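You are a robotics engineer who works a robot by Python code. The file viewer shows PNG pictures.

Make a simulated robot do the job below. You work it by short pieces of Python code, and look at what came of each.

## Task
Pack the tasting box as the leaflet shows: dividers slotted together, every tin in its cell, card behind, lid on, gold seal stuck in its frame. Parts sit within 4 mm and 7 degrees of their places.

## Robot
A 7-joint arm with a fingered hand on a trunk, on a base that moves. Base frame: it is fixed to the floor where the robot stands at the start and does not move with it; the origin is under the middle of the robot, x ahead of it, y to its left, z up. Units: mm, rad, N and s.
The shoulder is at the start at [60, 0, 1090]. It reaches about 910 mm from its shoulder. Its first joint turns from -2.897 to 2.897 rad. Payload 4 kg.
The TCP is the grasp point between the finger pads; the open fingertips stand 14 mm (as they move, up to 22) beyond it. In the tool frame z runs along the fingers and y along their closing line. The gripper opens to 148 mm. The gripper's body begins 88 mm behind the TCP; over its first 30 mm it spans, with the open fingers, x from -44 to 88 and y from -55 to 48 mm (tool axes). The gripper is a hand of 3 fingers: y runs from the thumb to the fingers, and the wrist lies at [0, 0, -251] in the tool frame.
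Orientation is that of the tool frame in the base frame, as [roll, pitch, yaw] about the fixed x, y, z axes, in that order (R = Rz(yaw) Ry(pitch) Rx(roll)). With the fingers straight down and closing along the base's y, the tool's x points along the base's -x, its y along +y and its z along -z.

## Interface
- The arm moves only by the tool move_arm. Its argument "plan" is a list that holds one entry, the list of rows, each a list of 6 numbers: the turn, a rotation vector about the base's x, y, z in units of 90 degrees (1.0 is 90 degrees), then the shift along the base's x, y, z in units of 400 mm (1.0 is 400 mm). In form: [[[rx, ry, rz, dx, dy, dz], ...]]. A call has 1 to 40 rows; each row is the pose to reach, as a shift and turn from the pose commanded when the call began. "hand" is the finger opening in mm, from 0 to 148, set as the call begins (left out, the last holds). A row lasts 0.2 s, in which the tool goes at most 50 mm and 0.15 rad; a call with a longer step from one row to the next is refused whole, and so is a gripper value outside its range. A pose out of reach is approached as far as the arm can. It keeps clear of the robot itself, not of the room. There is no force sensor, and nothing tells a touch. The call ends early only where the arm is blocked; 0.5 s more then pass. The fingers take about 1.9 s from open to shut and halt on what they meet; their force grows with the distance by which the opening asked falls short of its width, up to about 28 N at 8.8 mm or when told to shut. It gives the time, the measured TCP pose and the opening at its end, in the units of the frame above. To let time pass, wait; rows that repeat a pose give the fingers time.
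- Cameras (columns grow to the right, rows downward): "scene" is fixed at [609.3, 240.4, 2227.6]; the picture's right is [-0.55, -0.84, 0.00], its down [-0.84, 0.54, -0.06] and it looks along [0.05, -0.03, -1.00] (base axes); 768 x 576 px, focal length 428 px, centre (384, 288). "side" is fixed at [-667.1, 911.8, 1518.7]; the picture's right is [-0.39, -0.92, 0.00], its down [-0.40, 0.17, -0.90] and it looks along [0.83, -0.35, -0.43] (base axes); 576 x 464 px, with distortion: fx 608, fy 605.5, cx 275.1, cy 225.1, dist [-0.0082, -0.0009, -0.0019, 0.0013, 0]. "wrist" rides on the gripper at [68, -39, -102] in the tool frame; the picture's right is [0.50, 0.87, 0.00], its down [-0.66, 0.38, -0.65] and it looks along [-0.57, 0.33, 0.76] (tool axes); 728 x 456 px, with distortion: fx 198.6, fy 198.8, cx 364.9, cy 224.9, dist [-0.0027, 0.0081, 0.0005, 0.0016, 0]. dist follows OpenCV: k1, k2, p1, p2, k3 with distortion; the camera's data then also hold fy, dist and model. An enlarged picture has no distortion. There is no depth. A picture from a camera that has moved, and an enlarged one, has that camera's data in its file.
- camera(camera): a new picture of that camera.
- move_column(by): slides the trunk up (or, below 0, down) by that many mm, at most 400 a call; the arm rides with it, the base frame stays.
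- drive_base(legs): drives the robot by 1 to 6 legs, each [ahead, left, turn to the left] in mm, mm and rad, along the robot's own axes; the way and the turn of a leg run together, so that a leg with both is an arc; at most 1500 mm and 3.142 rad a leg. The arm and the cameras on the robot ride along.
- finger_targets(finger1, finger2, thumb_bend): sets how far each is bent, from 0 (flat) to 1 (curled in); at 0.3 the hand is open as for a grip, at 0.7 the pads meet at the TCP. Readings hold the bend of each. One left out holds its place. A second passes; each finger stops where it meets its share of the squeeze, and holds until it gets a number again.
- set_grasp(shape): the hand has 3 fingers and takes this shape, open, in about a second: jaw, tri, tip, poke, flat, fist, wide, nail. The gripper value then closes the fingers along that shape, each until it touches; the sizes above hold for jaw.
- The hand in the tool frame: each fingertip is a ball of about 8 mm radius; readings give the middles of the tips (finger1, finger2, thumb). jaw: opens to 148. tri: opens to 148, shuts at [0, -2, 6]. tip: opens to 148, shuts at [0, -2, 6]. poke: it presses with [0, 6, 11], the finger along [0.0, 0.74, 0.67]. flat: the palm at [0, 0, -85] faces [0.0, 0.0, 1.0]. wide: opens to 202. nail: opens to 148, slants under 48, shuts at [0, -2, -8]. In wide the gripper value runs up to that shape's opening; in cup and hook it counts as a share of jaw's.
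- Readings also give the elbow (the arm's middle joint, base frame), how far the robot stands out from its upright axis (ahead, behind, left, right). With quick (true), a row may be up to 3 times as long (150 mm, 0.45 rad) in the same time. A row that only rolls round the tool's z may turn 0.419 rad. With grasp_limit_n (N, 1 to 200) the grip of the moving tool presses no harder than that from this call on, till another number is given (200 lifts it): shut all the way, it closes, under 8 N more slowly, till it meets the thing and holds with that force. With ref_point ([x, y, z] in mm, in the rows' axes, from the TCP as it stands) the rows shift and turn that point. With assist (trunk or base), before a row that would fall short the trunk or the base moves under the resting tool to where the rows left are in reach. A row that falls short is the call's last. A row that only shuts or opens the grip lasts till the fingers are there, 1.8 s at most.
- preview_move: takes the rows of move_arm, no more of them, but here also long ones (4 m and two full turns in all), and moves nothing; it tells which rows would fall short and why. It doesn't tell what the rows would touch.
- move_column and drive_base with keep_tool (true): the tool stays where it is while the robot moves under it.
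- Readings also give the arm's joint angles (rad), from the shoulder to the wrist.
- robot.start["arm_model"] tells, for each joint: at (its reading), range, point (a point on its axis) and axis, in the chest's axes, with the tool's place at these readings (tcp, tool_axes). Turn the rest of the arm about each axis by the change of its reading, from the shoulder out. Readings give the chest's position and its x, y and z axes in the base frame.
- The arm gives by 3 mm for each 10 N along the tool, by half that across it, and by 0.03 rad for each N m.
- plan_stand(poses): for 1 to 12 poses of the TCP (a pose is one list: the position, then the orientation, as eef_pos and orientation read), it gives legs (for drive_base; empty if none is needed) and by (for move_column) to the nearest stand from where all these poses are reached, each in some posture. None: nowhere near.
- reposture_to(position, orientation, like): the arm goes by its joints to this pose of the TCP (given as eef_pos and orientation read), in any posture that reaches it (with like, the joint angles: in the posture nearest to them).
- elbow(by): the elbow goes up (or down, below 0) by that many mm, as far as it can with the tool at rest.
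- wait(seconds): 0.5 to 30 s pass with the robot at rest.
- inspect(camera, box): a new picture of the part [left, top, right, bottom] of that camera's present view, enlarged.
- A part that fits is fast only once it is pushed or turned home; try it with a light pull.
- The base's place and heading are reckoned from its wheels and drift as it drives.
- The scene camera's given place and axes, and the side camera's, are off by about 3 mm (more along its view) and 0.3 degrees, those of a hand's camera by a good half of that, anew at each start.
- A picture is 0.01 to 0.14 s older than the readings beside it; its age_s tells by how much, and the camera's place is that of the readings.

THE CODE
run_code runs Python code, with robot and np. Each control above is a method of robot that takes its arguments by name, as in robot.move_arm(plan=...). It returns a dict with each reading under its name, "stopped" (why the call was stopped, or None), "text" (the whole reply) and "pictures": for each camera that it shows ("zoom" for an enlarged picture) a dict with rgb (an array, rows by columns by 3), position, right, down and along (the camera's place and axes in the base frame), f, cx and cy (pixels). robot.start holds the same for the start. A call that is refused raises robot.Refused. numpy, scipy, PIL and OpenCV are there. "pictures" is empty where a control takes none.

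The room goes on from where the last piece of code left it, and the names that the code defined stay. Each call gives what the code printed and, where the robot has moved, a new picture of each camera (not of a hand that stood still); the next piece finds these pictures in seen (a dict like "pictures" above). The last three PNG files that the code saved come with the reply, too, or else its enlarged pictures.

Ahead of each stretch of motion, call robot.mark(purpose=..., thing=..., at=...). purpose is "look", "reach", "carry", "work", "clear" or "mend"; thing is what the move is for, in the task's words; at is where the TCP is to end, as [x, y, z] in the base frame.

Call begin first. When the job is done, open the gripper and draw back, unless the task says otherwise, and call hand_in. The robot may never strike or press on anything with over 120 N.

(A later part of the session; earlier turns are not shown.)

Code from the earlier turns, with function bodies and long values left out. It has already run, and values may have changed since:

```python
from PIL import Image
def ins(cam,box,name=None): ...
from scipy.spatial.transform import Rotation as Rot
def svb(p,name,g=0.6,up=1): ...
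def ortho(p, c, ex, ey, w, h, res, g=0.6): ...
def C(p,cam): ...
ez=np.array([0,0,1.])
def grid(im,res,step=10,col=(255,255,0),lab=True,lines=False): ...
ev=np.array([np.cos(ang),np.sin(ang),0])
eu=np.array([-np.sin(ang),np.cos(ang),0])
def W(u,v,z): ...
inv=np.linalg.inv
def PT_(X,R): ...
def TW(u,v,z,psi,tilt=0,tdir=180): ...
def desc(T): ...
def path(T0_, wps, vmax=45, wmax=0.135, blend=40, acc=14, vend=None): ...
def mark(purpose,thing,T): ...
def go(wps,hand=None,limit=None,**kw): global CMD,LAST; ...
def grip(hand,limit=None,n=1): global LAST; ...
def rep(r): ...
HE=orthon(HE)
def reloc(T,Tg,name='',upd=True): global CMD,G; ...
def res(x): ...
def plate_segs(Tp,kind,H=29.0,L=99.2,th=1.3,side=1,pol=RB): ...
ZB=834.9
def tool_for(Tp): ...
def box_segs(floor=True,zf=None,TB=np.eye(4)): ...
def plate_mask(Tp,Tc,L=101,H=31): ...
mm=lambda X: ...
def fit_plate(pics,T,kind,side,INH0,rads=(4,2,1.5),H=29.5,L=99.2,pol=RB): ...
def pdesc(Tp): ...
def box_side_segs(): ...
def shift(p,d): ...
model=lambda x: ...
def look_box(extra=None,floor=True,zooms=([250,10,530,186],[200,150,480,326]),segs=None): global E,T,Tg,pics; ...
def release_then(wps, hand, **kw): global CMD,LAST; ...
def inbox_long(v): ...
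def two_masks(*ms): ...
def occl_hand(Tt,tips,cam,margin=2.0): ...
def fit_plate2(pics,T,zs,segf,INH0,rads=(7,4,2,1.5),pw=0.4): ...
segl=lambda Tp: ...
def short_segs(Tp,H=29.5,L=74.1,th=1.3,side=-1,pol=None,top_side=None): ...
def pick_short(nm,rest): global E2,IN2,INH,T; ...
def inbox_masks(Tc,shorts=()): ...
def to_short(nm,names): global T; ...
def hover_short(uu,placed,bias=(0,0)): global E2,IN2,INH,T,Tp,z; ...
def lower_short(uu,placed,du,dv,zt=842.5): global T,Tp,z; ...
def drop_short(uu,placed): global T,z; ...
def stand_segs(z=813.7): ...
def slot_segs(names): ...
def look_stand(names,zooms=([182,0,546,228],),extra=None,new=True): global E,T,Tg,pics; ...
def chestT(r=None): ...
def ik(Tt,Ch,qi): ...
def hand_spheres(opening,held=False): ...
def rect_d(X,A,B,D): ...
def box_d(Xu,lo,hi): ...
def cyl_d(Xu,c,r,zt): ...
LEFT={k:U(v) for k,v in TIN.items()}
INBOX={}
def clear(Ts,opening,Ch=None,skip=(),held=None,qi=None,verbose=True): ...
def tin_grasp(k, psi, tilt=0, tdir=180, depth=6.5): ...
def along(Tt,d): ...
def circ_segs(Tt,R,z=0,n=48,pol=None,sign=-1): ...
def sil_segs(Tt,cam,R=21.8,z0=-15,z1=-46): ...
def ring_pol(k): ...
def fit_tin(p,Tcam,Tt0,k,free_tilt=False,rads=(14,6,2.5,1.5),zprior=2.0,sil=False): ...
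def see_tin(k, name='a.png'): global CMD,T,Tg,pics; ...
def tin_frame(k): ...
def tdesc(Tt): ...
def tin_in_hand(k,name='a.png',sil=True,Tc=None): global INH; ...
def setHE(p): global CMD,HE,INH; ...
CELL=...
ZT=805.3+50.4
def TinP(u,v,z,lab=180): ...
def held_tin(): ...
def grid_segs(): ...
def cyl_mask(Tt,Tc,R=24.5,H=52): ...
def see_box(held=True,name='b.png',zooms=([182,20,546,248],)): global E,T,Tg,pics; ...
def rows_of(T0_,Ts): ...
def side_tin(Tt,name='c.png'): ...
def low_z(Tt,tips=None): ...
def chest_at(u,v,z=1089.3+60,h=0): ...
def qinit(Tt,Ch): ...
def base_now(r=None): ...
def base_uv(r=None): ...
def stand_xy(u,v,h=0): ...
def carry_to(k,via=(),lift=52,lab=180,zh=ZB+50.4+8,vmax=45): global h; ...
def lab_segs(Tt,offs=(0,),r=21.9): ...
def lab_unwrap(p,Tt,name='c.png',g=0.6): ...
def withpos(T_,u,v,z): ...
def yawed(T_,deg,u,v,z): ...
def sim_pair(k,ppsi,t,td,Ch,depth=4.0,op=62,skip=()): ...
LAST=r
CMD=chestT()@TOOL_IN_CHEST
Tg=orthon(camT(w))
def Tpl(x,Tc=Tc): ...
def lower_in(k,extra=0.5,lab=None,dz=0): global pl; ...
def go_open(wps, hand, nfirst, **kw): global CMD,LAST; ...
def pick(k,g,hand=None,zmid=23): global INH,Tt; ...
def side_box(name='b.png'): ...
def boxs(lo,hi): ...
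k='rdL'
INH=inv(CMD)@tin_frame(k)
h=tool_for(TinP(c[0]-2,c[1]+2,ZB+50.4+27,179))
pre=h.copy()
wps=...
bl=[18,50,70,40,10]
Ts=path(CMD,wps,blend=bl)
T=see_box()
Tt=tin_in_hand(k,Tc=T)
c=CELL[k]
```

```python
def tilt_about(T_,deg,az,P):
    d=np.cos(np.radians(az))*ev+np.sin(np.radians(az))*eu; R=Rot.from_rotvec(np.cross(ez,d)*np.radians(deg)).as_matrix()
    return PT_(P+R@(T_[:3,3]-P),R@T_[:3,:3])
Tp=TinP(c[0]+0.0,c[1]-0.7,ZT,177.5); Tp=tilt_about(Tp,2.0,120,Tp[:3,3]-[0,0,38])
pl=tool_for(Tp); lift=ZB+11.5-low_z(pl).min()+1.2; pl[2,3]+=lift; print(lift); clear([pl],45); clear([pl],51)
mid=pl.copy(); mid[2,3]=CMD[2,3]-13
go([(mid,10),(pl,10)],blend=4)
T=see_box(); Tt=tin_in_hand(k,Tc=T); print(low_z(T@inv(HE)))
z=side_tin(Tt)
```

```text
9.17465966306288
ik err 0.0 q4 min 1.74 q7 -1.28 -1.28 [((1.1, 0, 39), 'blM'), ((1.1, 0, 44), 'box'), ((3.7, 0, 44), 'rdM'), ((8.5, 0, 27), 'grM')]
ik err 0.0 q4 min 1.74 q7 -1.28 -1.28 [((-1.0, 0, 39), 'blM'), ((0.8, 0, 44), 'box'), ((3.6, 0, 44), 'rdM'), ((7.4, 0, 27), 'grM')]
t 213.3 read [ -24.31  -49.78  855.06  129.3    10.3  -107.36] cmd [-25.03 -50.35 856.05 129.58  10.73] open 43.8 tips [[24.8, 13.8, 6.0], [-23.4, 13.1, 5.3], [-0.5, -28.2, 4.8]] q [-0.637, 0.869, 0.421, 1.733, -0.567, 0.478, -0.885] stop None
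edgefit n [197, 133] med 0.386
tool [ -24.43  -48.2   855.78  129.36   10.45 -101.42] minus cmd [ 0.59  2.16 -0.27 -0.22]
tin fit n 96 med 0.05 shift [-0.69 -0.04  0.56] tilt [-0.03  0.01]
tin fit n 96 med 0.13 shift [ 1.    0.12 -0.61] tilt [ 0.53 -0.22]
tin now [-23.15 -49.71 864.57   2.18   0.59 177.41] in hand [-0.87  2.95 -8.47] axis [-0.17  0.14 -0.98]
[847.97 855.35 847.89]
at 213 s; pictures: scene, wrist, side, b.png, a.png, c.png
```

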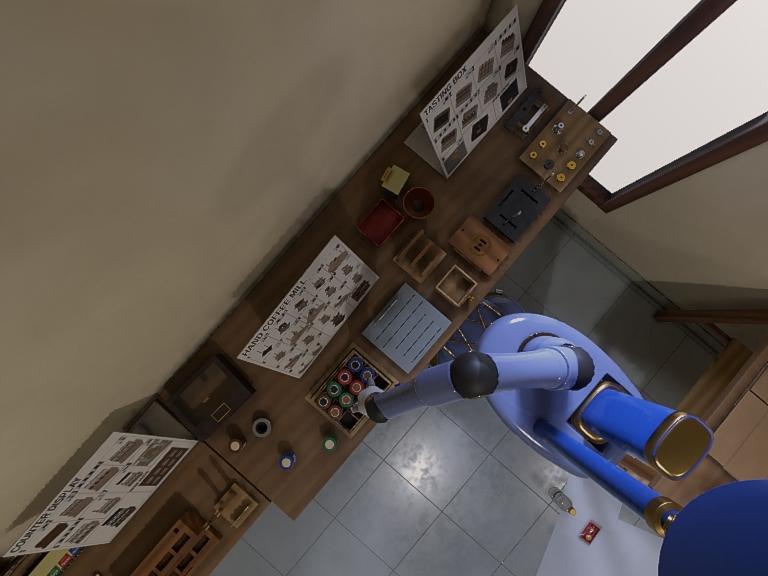

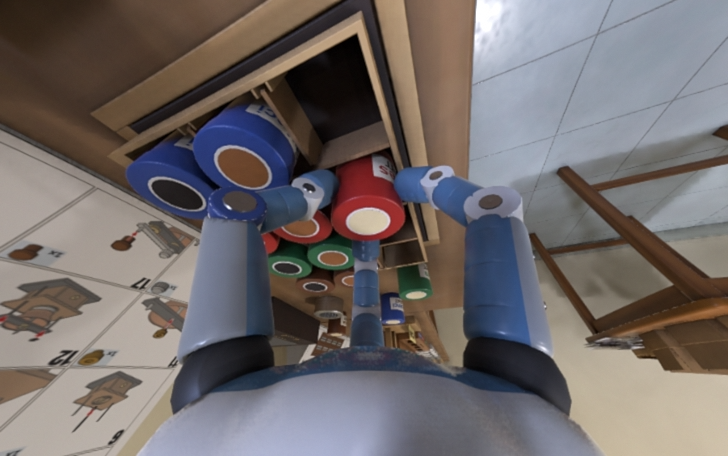

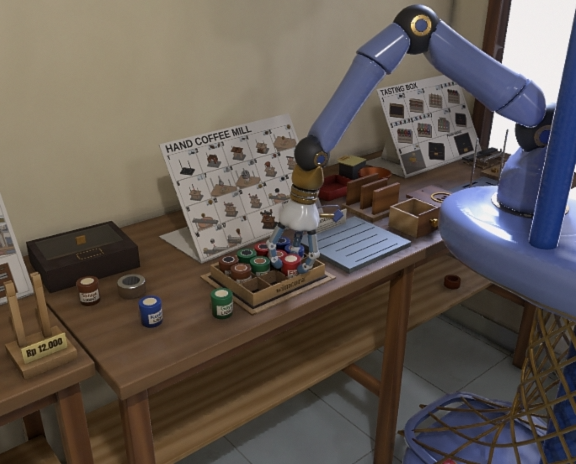

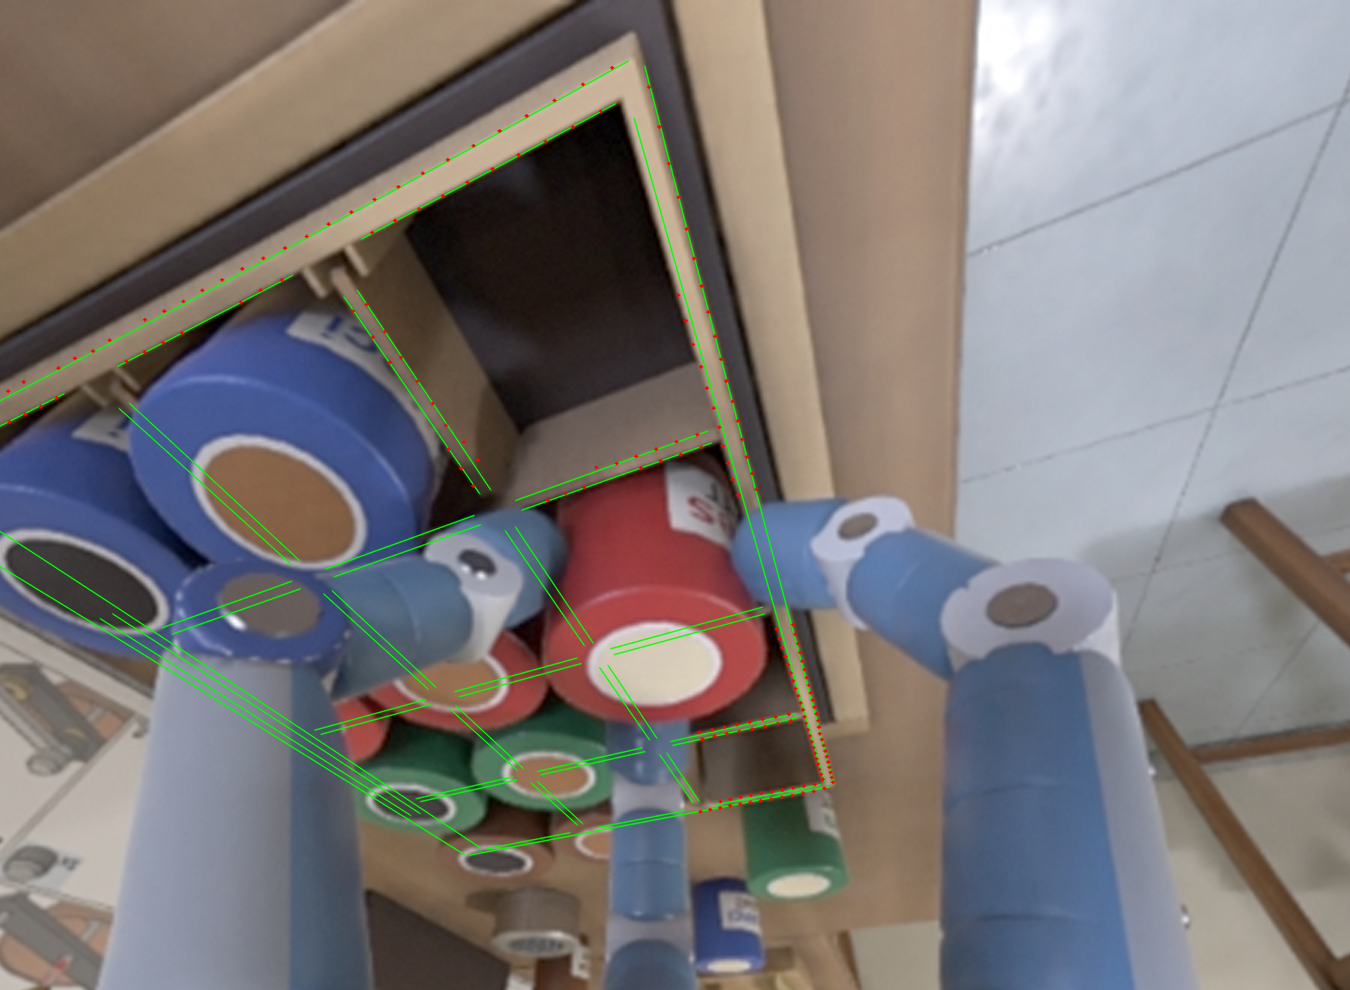

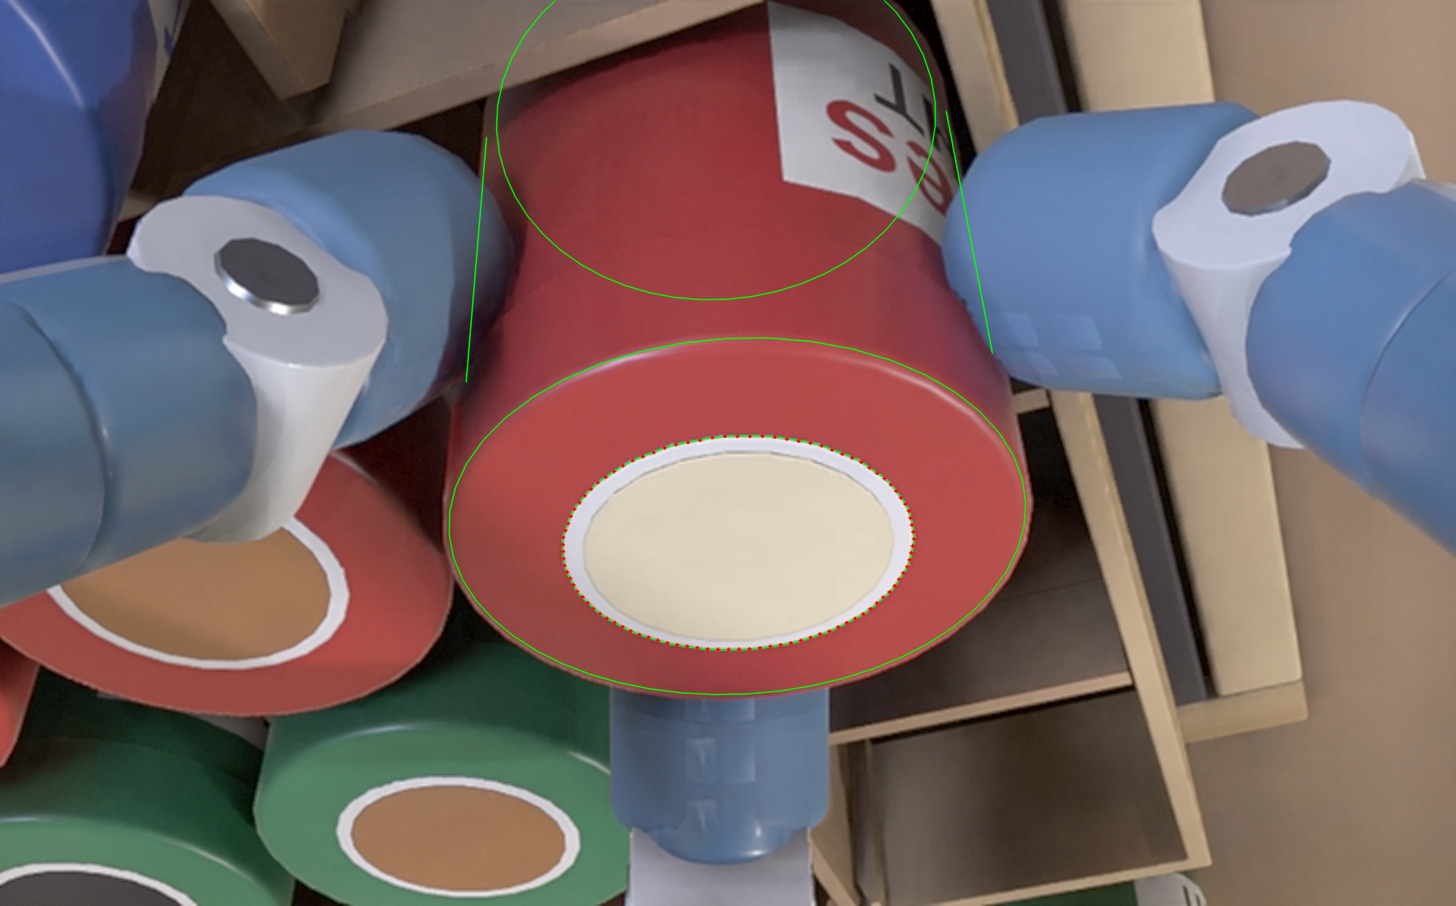

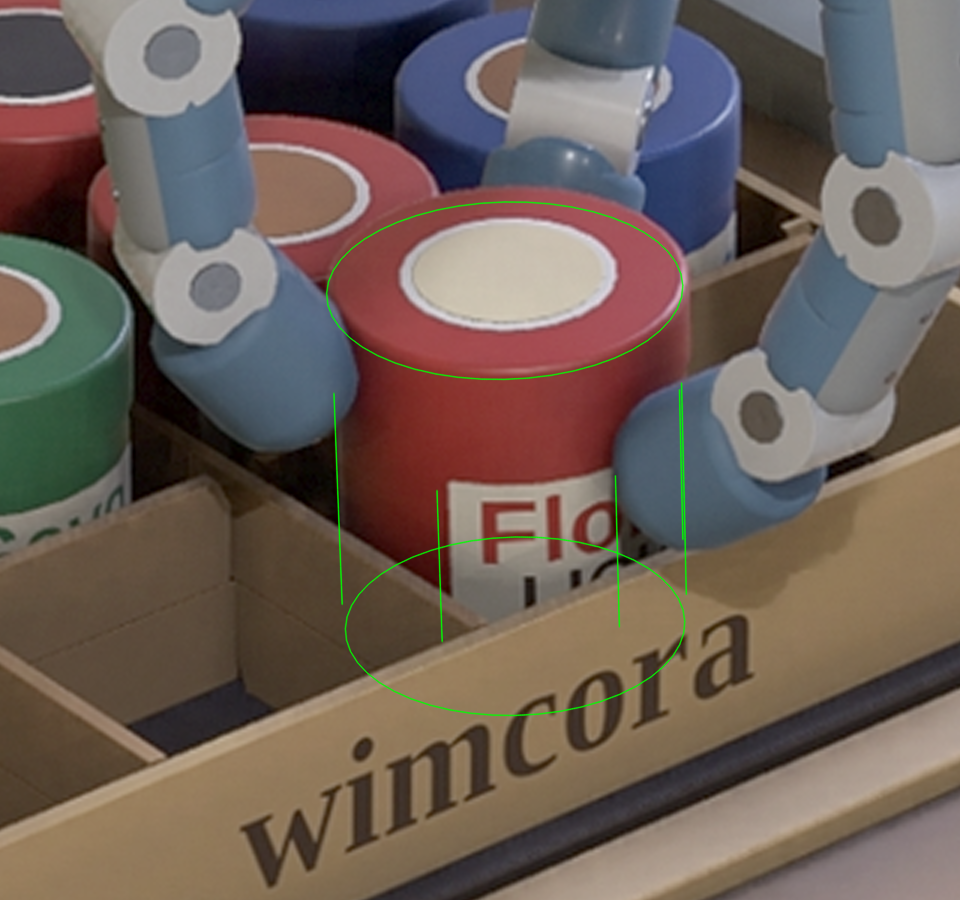

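```python
INBOX[k]=CELL[k]
up=CMD.copy(); up[2,3]+=38
mark('clear','red light tin',up); grip(51)
tr=TW(-25,-35,925,128,0,0)
go([(up,18),tr],blend=12)
side_box()
z=C(ins('scene',[400,260,600,440]),'scene')
ims=[grid(ortho(z,W(-457,-410,zz),-eu,-ev,800,800,1.2,g=0.5),1.2,50) for zz in (60,200)]
Image.fromarray(np.hstack(ims)).save('a.png')
z=ins('side',[380,330,576,464]); svb(z,'c.png',0.6,2)
```

```text
t 214.6 read [ -24.38  -49.9   855.46  129.3    10.3  -107.36] cmd [-25.03 -50.35 856.05 129.58  10.73] open 51.4 tips [[27.8, 16.3, 5.1], [-27.9, 16.1, 5.6], [-0.1, -31.3, 5.3]] q [-0.637, 0.867, 0.421, 1.733, -0.567, 0.478, -0.885] stop None
t 216.3 read [-24.46 -35.03 924.96 127.84   0.4   42.68] cmd [-25. -35. 925. 128.   0.] open 52.9 tips [[28.3, 17.3, 5.1], [-29.2, 16.7, 5.7], [0.6, -33.2, 4.8]] q [-0.627, 0.852, 0.501, 1.492, -0.464, 0.927, -0.977] stop None
at 216 s; pictures: scene, wrist, side, b.png, a.png, c.png
```

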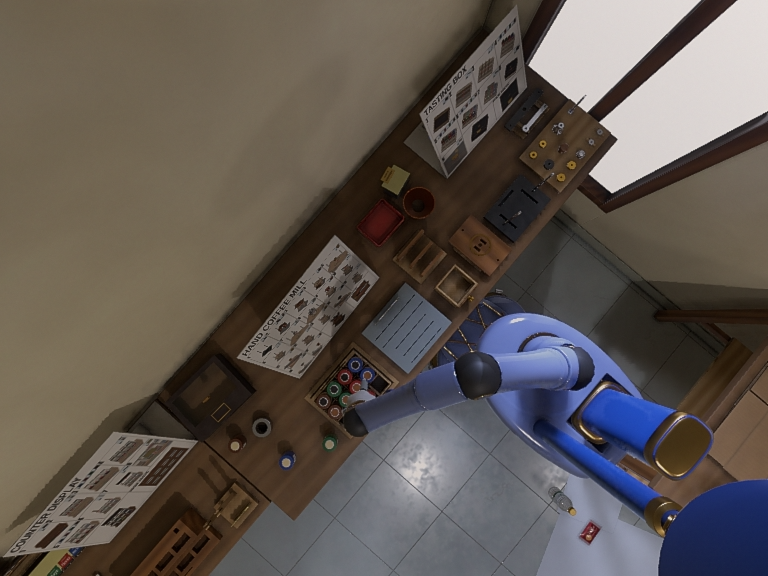

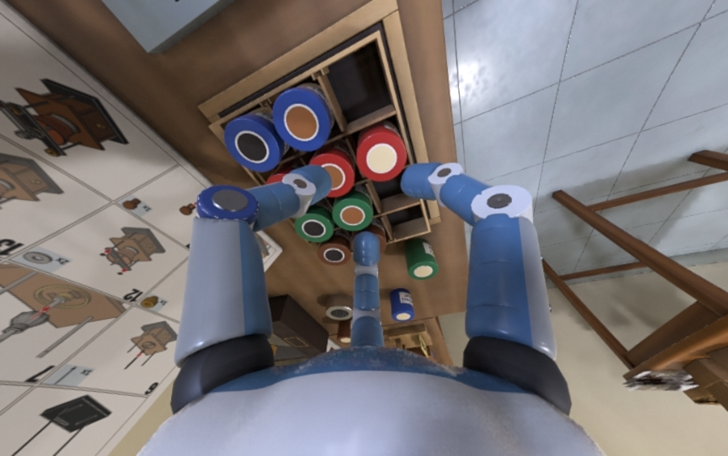

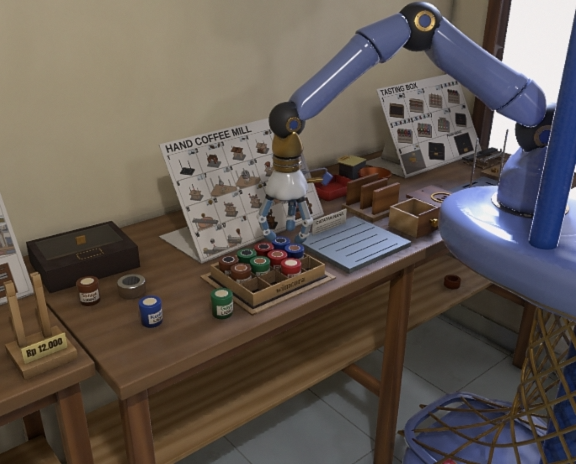

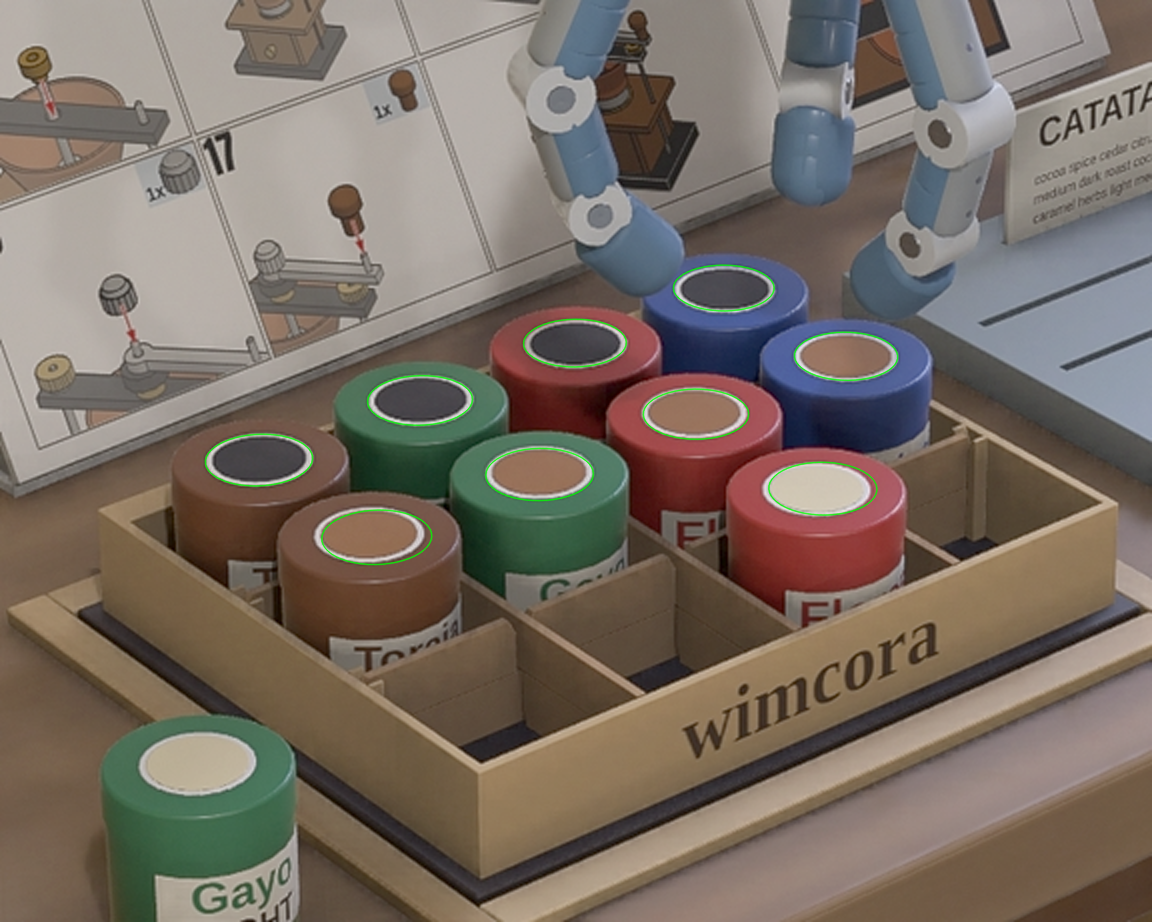

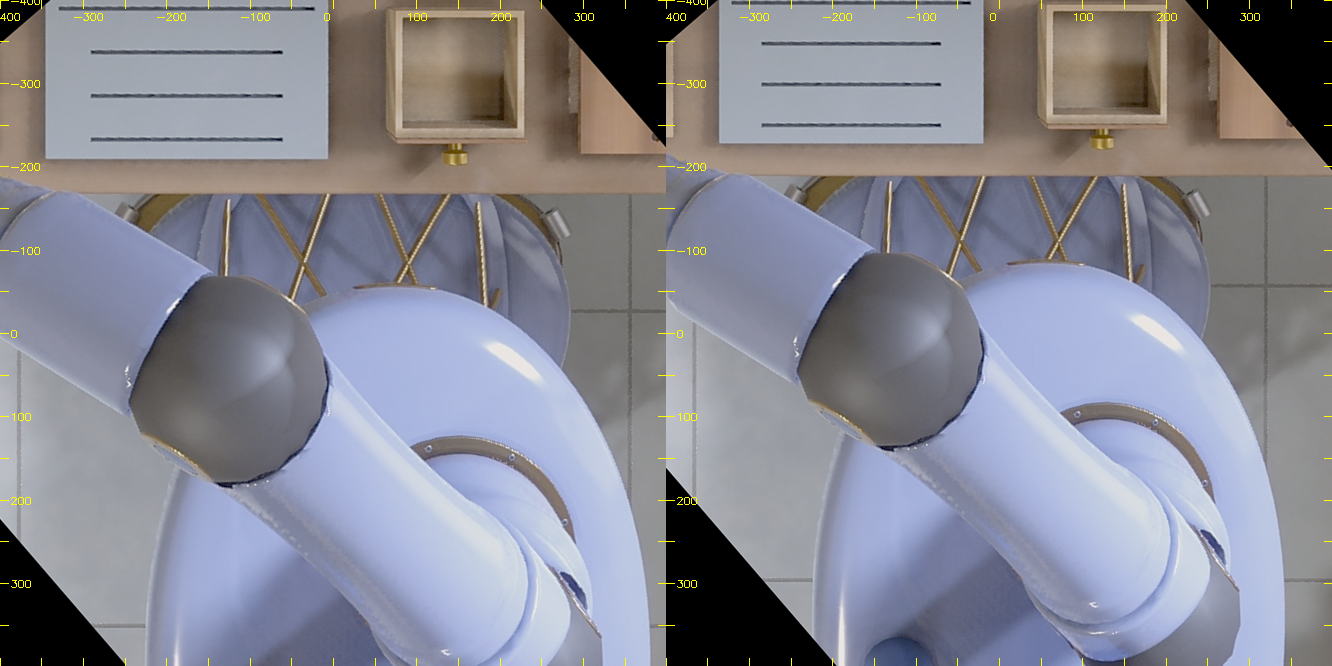

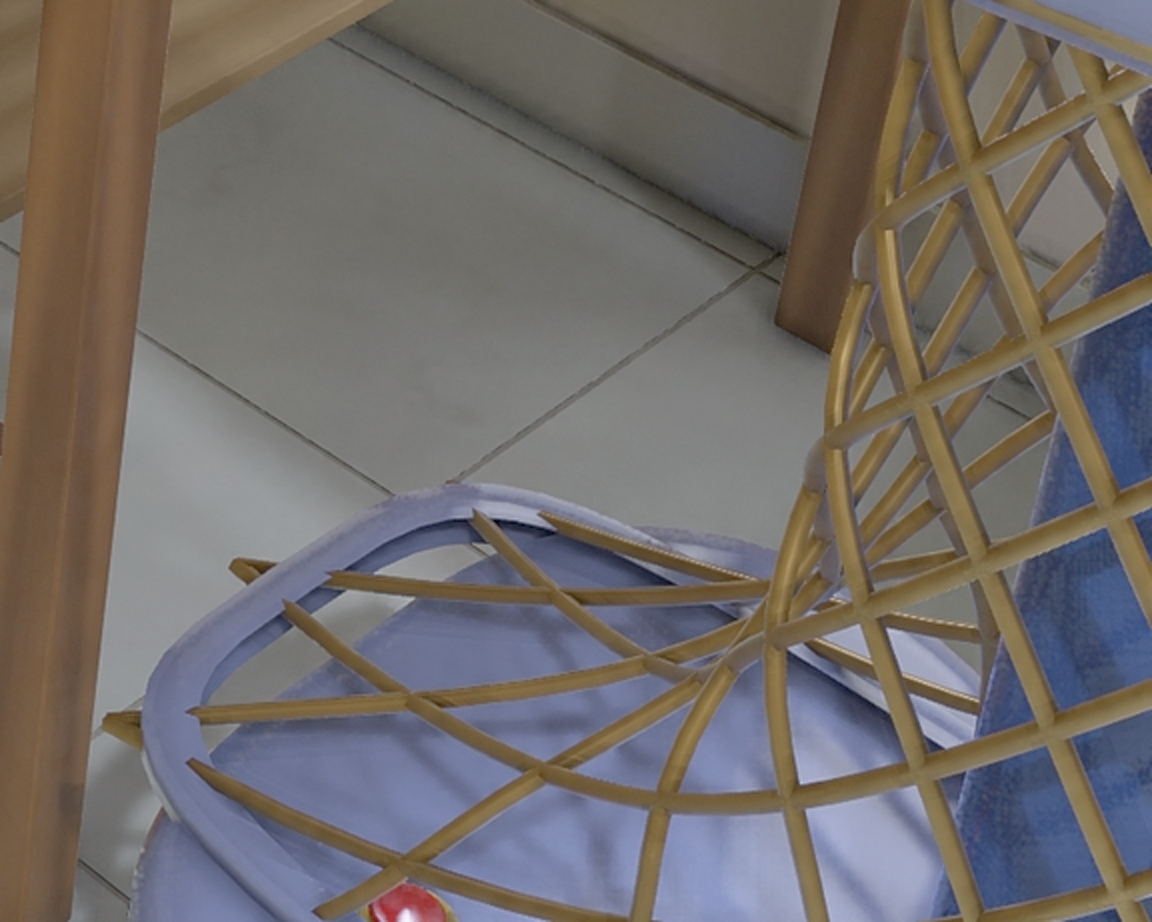

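```python
k='grL'; Ch=chestT()
for t in (7,8.5,10): sim_pair(k,135,t,244,Ch,op=60)
g=tin_grasp(k,132.5,8.5,244,3.8); h=along(g,-42)
wps=[TW(140,-52,905,132,8,244),(h,16)]
Ts=path(CMD,wps,blend=15); clear(Ts+[g],60,skip=(k,))
print(robot.preview_move(plan=[rows_of(CMD,Ts+[g])])['text'][:60])
```

```text
grL place psi 135 lean 7 244 | grasp: ik err 0.0 q4 min 0.48 q7 -1.19 -1.19 [((21.2, 2, 37), 'brM'), ((21.8, 2, 42), 'box'), ((28.4, 2, 14), 'table')]
      place lift 0.5 ik err 0.0 q4 min 1.48 q7 -1.38 -1.38 [((0.6, 0, 39), 'rdM'), ((1.1, 0, 41), 'rdL'), ((2.2, 0, 44), 'grM'), ((9.6, 0, 26), 'brM')]
grL place psi 135 lean 8.5 244 | grasp: ik err 0.0 q4 min 0.61 q7 -1.19 -1.19 [((20.2, 2, 37), 'brM'), ((21.2, 2, 42), 'box'), ((27.0, 2, 14), 'table')]
      place lift 1.3 ik err 0.0 q4 min 1.51 q7 -1.39 -1.39 [((0.3, 0, 39), 'rdM'), ((0.8, 0, 41), 'rdL'), ((2.2, 0, 44), 'grM'), ((10.3, 0, 26), 'brM')]
grL place psi 135 lean 10 244 | grasp: ik err 0.0 q4 min 0.7 q7 -1.19 -1.19 [((19.2, 2, 37), 'brM'), ((20.6, 2, 41), 'box'), ((25.6, 2, 14), 'table')]
      place lift 2.6 ik err 0.0 q4 min 1.54 q7 -1.4 -1.4 [((0.2, 0, 39), 'rdM'), ((0.6, 0, 41), 'rdL'), ((2.1, 0, 44), 'grM'), ((11.1, 0, 27), 'brM')]
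ik err 0.0 q4 min 0.61 q7 -1.27 -1.19 [((20.2, 8, 37), 'brM'), ((21.3, 8, 42), 'box'), ((27.2, 8, 14), 'table')]
every row is in reach
fingertips at the last pose, as now be
at 216 s; pictures: scene, wrist, side
```

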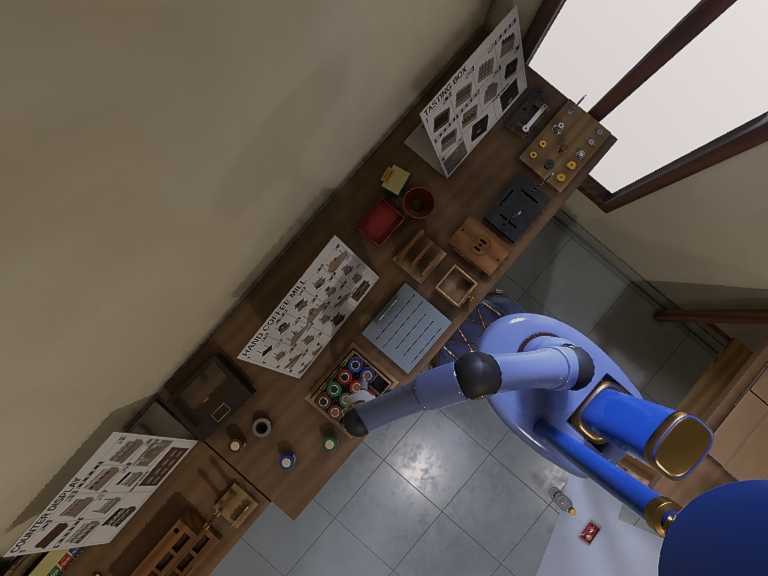

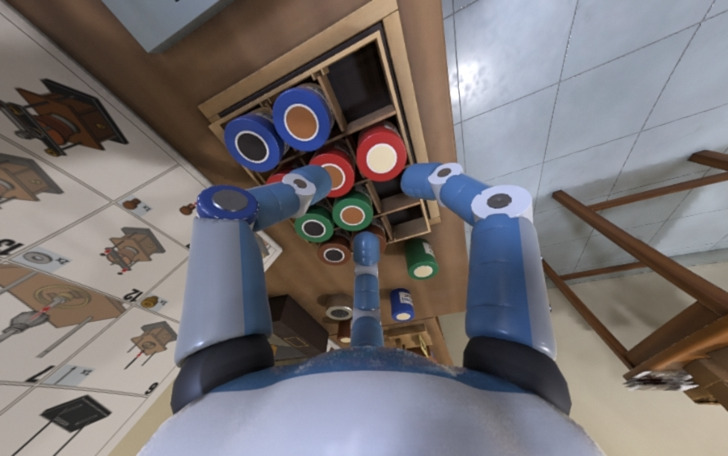

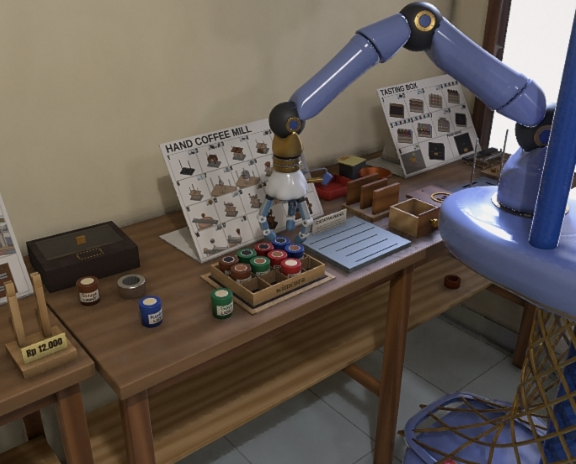

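```python
sim_pair(k,135,8,222,Ch,op=60)
g=tin_grasp(k,132.5,8,222,3.8); h=along(g,-42)
wps=[TW(140,-52,905,132,8,222),(h,16)]
mark('reach','green light tin',g)
go(wps,blend=15,hand=61)
T=see_tin(k); reloc(T,Tg,'hover grL')
```

```text
grL place psi 135 lean 8 222 | grasp: ik err 0.0 q4 min 0.52 q7 -1.15 -1.14 [((22.4, 2, 43), 'box'), ((23.0, 2, 37), 'brM'), ((26.7, 2, 14), 'table')]
      place lift 1.4 ik err 0.0 q4 min 1.5 q7 -1.29 -1.29 [((1.1, 0, 42), 'rdL'), ((2.3, 0, 44), 'grM'), ((2.4, 0, 41), 'rdM'), ((10.5, 0, 26), 'brM')]
t 218.3 read [ 160.21  -56.67  888.76  132.13    6.93 -138.14] cmd [159.9  -55.99 890.01 132.5    8.  ] open 62.3 tips [[33.5, 19.0, 5.3], [-32.6, 18.7, 5.7], [-0.1, -38.1, 5.2]] q [-1.031, 1.328, 0.461, 0.585, -0.536, 1.183, -1.009] stop None
tin fit n 96 med 0.11 shift [-1.87 -1.2   0.66] tilt [ 0.06 -0.01]
tin fit n 96 med 0.13 shift [ 1.51  0.37 -1.9 ] tilt [ 0.82 -0.3 ]
tin offset [-0.37 -0.83 -1.25]
vision [ 160.27  -55.17  891.26  132.5     8.   -138.  ] | minus cmd [0.37 0.83 1.25 0.  ]
at 218 s; pictures: scene, wrist, side, a.png
```

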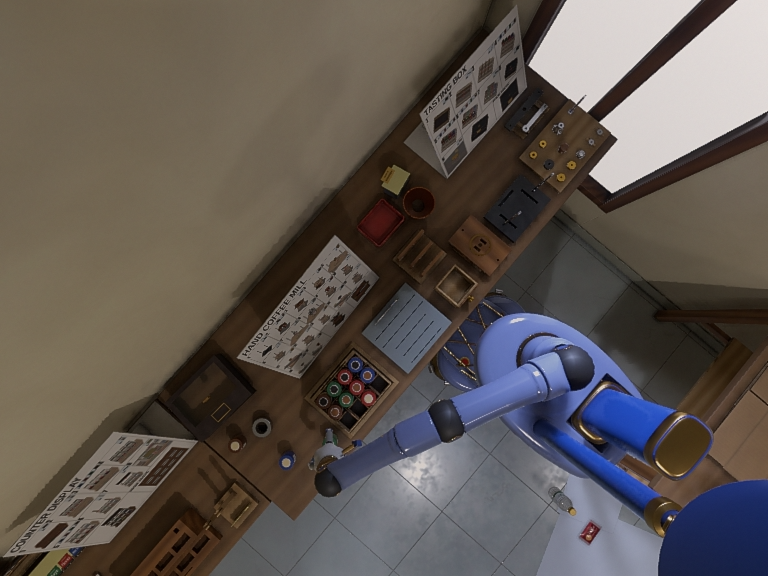

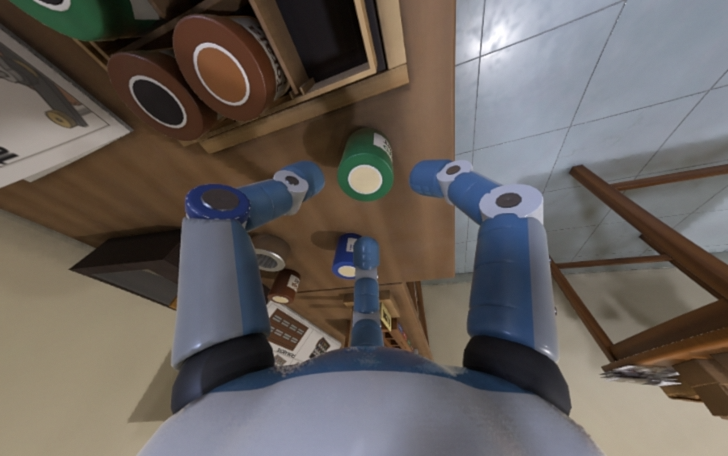

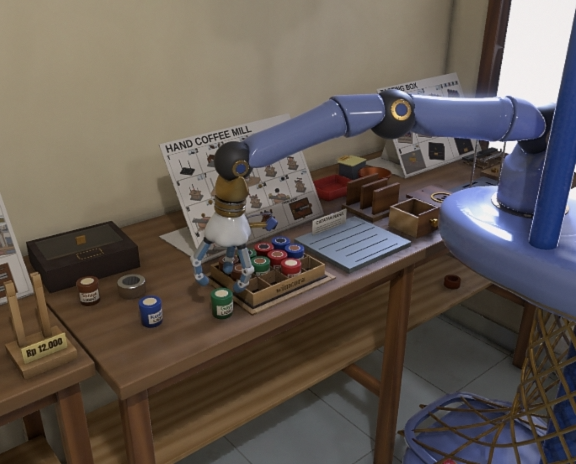

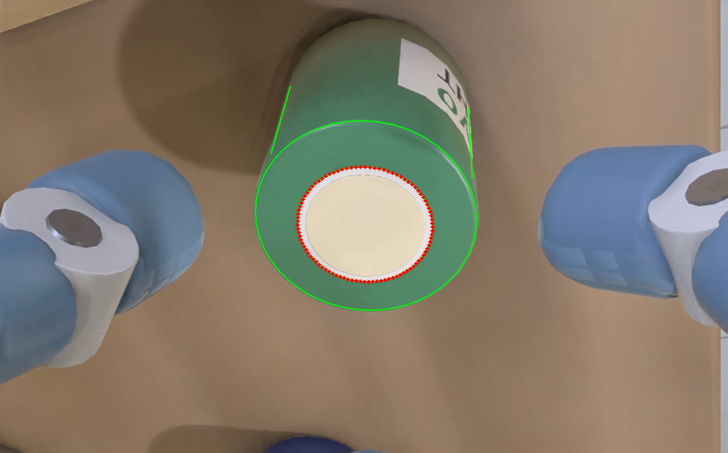

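```python
pick(k,g)
print([(np.array(t_)-INH[:3,3])@(-INH[:3,2]) for t_ in LAST['fingertips']])
```

```text
t 219.6 read [ 164.45  -51.68  847.96  132.13    7.05 -138.14] cmd [163.81 -51.65 848.42 132.5    8.  ] open 62.3 tips [[33.5, 19.0, 5.3], [-32.6, 18.7, 5.7], [-0.1, -38.1, 5.2]] q [-1.061, 1.456, 0.454, 0.436, -0.536, 1.187, -1.044] stop None
t 220.6 read [ 164.38  -51.8   847.86  132.13    7.05 -138.14] cmd [163.81 -51.65 848.42 132.5    8.  ] open 43.5 tips [[25.1, 14.1, 4.9], [-22.8, 13.3, 5.3], [-0.1, -27.0, 5.6]] q [-1.061, 1.456, 0.454, 0.438, -0.536, 1.185, -1.044] stop None
tin fit n 96 med 0.05 shift [-1.14 -2.09 -0.33] tilt [-2.59  1.48]
tin fit n 96 med 0.14 shift [ 0.93  0.16 -0.76] tilt [-2.13  1.45]
tin now [164.11 -53.01 849.34  -2.06  -1.54 177.47] in hand [ 0.66  1.14 -1.02] axis [-0.1  -0.01 -1.  ]
[np.float64(8.351288591676452), np.float64(4.174449966981947), np.float64(6.2483843356595)]
at 221 s; pictures: scene, wrist, side, a.png
```

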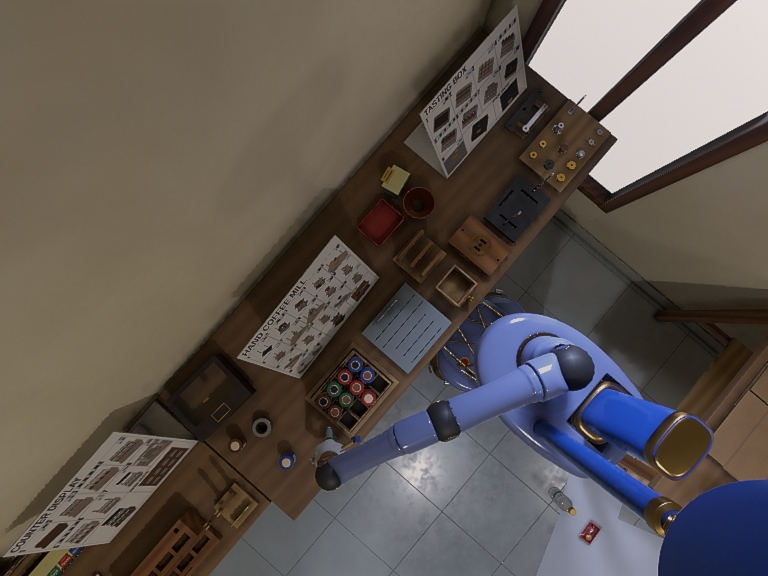

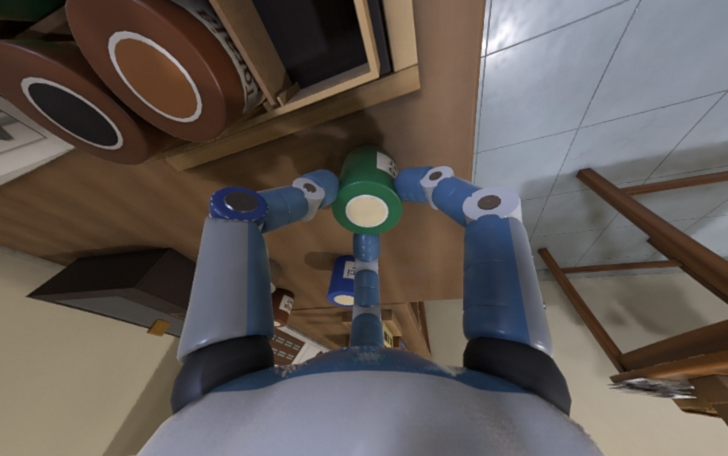

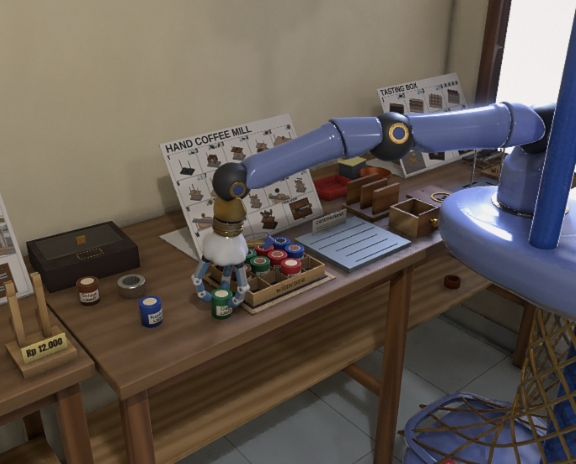

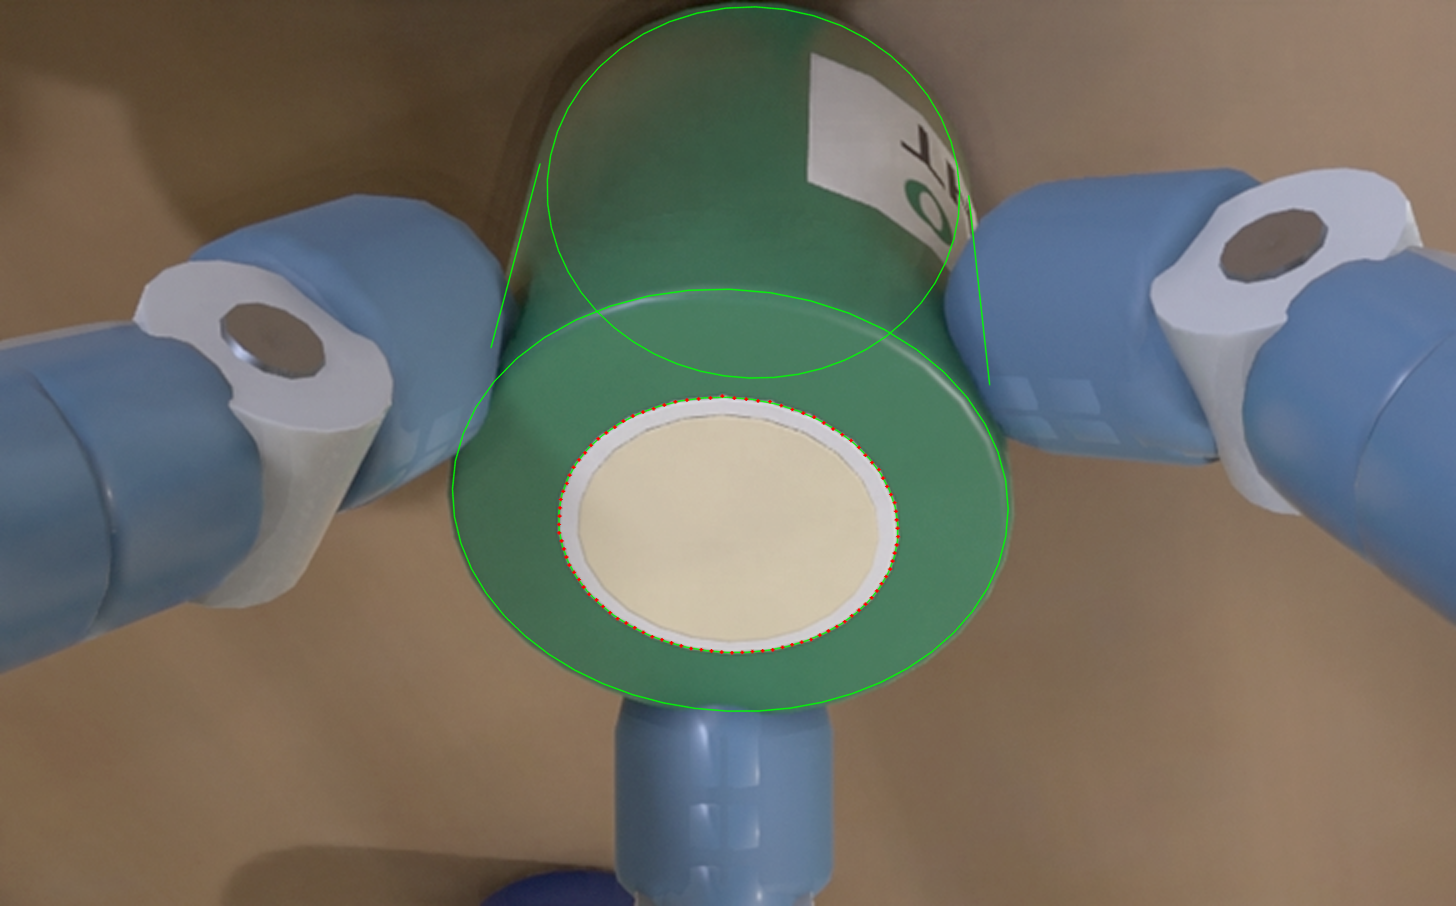

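```python
LEFT.pop(k,None); c=CELL[k]; h=tool_for(TinP(c[0],c[1]-1,ZB+50.4+22,180)); pre=h.copy(); pre[:3,3]+=[0,0,9]+12*eu-3*ev
wps=[(withpos(CMD,158,-56,912),26),pre,(h,14)]
bl=[25,10]
Ts=path(CMD,wps,blend=bl); clear(Ts,44,held=held_tin()); print(desc(h),len(Ts))
mark('carry','green light tin',tool_for(TinP(*CELL[k],ZT)))
go(wps,blend=bl)
T=see_box(); Tt=tin_in_hand(k,Tc=T); z=side_tin(Tt)
```

```text
ik err 0.0 q4 min 0.55 q7 -1.3 -1.13 [((6.5, 0, 80), 'table'), ((7.7, 8, 81), 'rdL'), ((8.4, 8, 83), 'grM'), ((16.5, 5, 83), 'brM'), ((20.3, 8, 79), 'box'), ((28.1, 8, 82), 'rdM')]
[  25.32  -50.45  906.36  135.04    5.5  -140.75] 9
t 222.8 read [  24.74  -51.61  904.66  134.63    4.92 -143.12] cmd [ 25.32 -50.45 906.36 135.04   5.5 ] open 43.0 tips [[23.8, 14.2, 4.8], [-23.6, 12.7, 4.8], [-0.1, -27.0, 5.6]] q [-0.742, 0.915, 0.476, 1.436, -0.553, 0.843, -0.96] stop None
edgefit n [144, 124] med 0.231
tool [  25.4   -50.74  904.61  134.81    5.47 -143.73] minus cmd [ 0.07 -0.29 -1.75 -0.22]
tin fit n 96 med 0.04 shift [-0.64  0.22  0.76] tilt [-0.02  0.01]
tin fit n 96 med 0.13 shift [ 0.82  0.08 -0.71] tilt [ 0.34 -0.28]
tin now [ 25.86 -51.79 905.59   0.57   0.15 179.76] in hand [ 0.32  1.05 -1.04] axis [-0.1  -0.01 -0.99]
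at 223 s; pictures: scene, wrist, side, b.png, a.png, c.png
```

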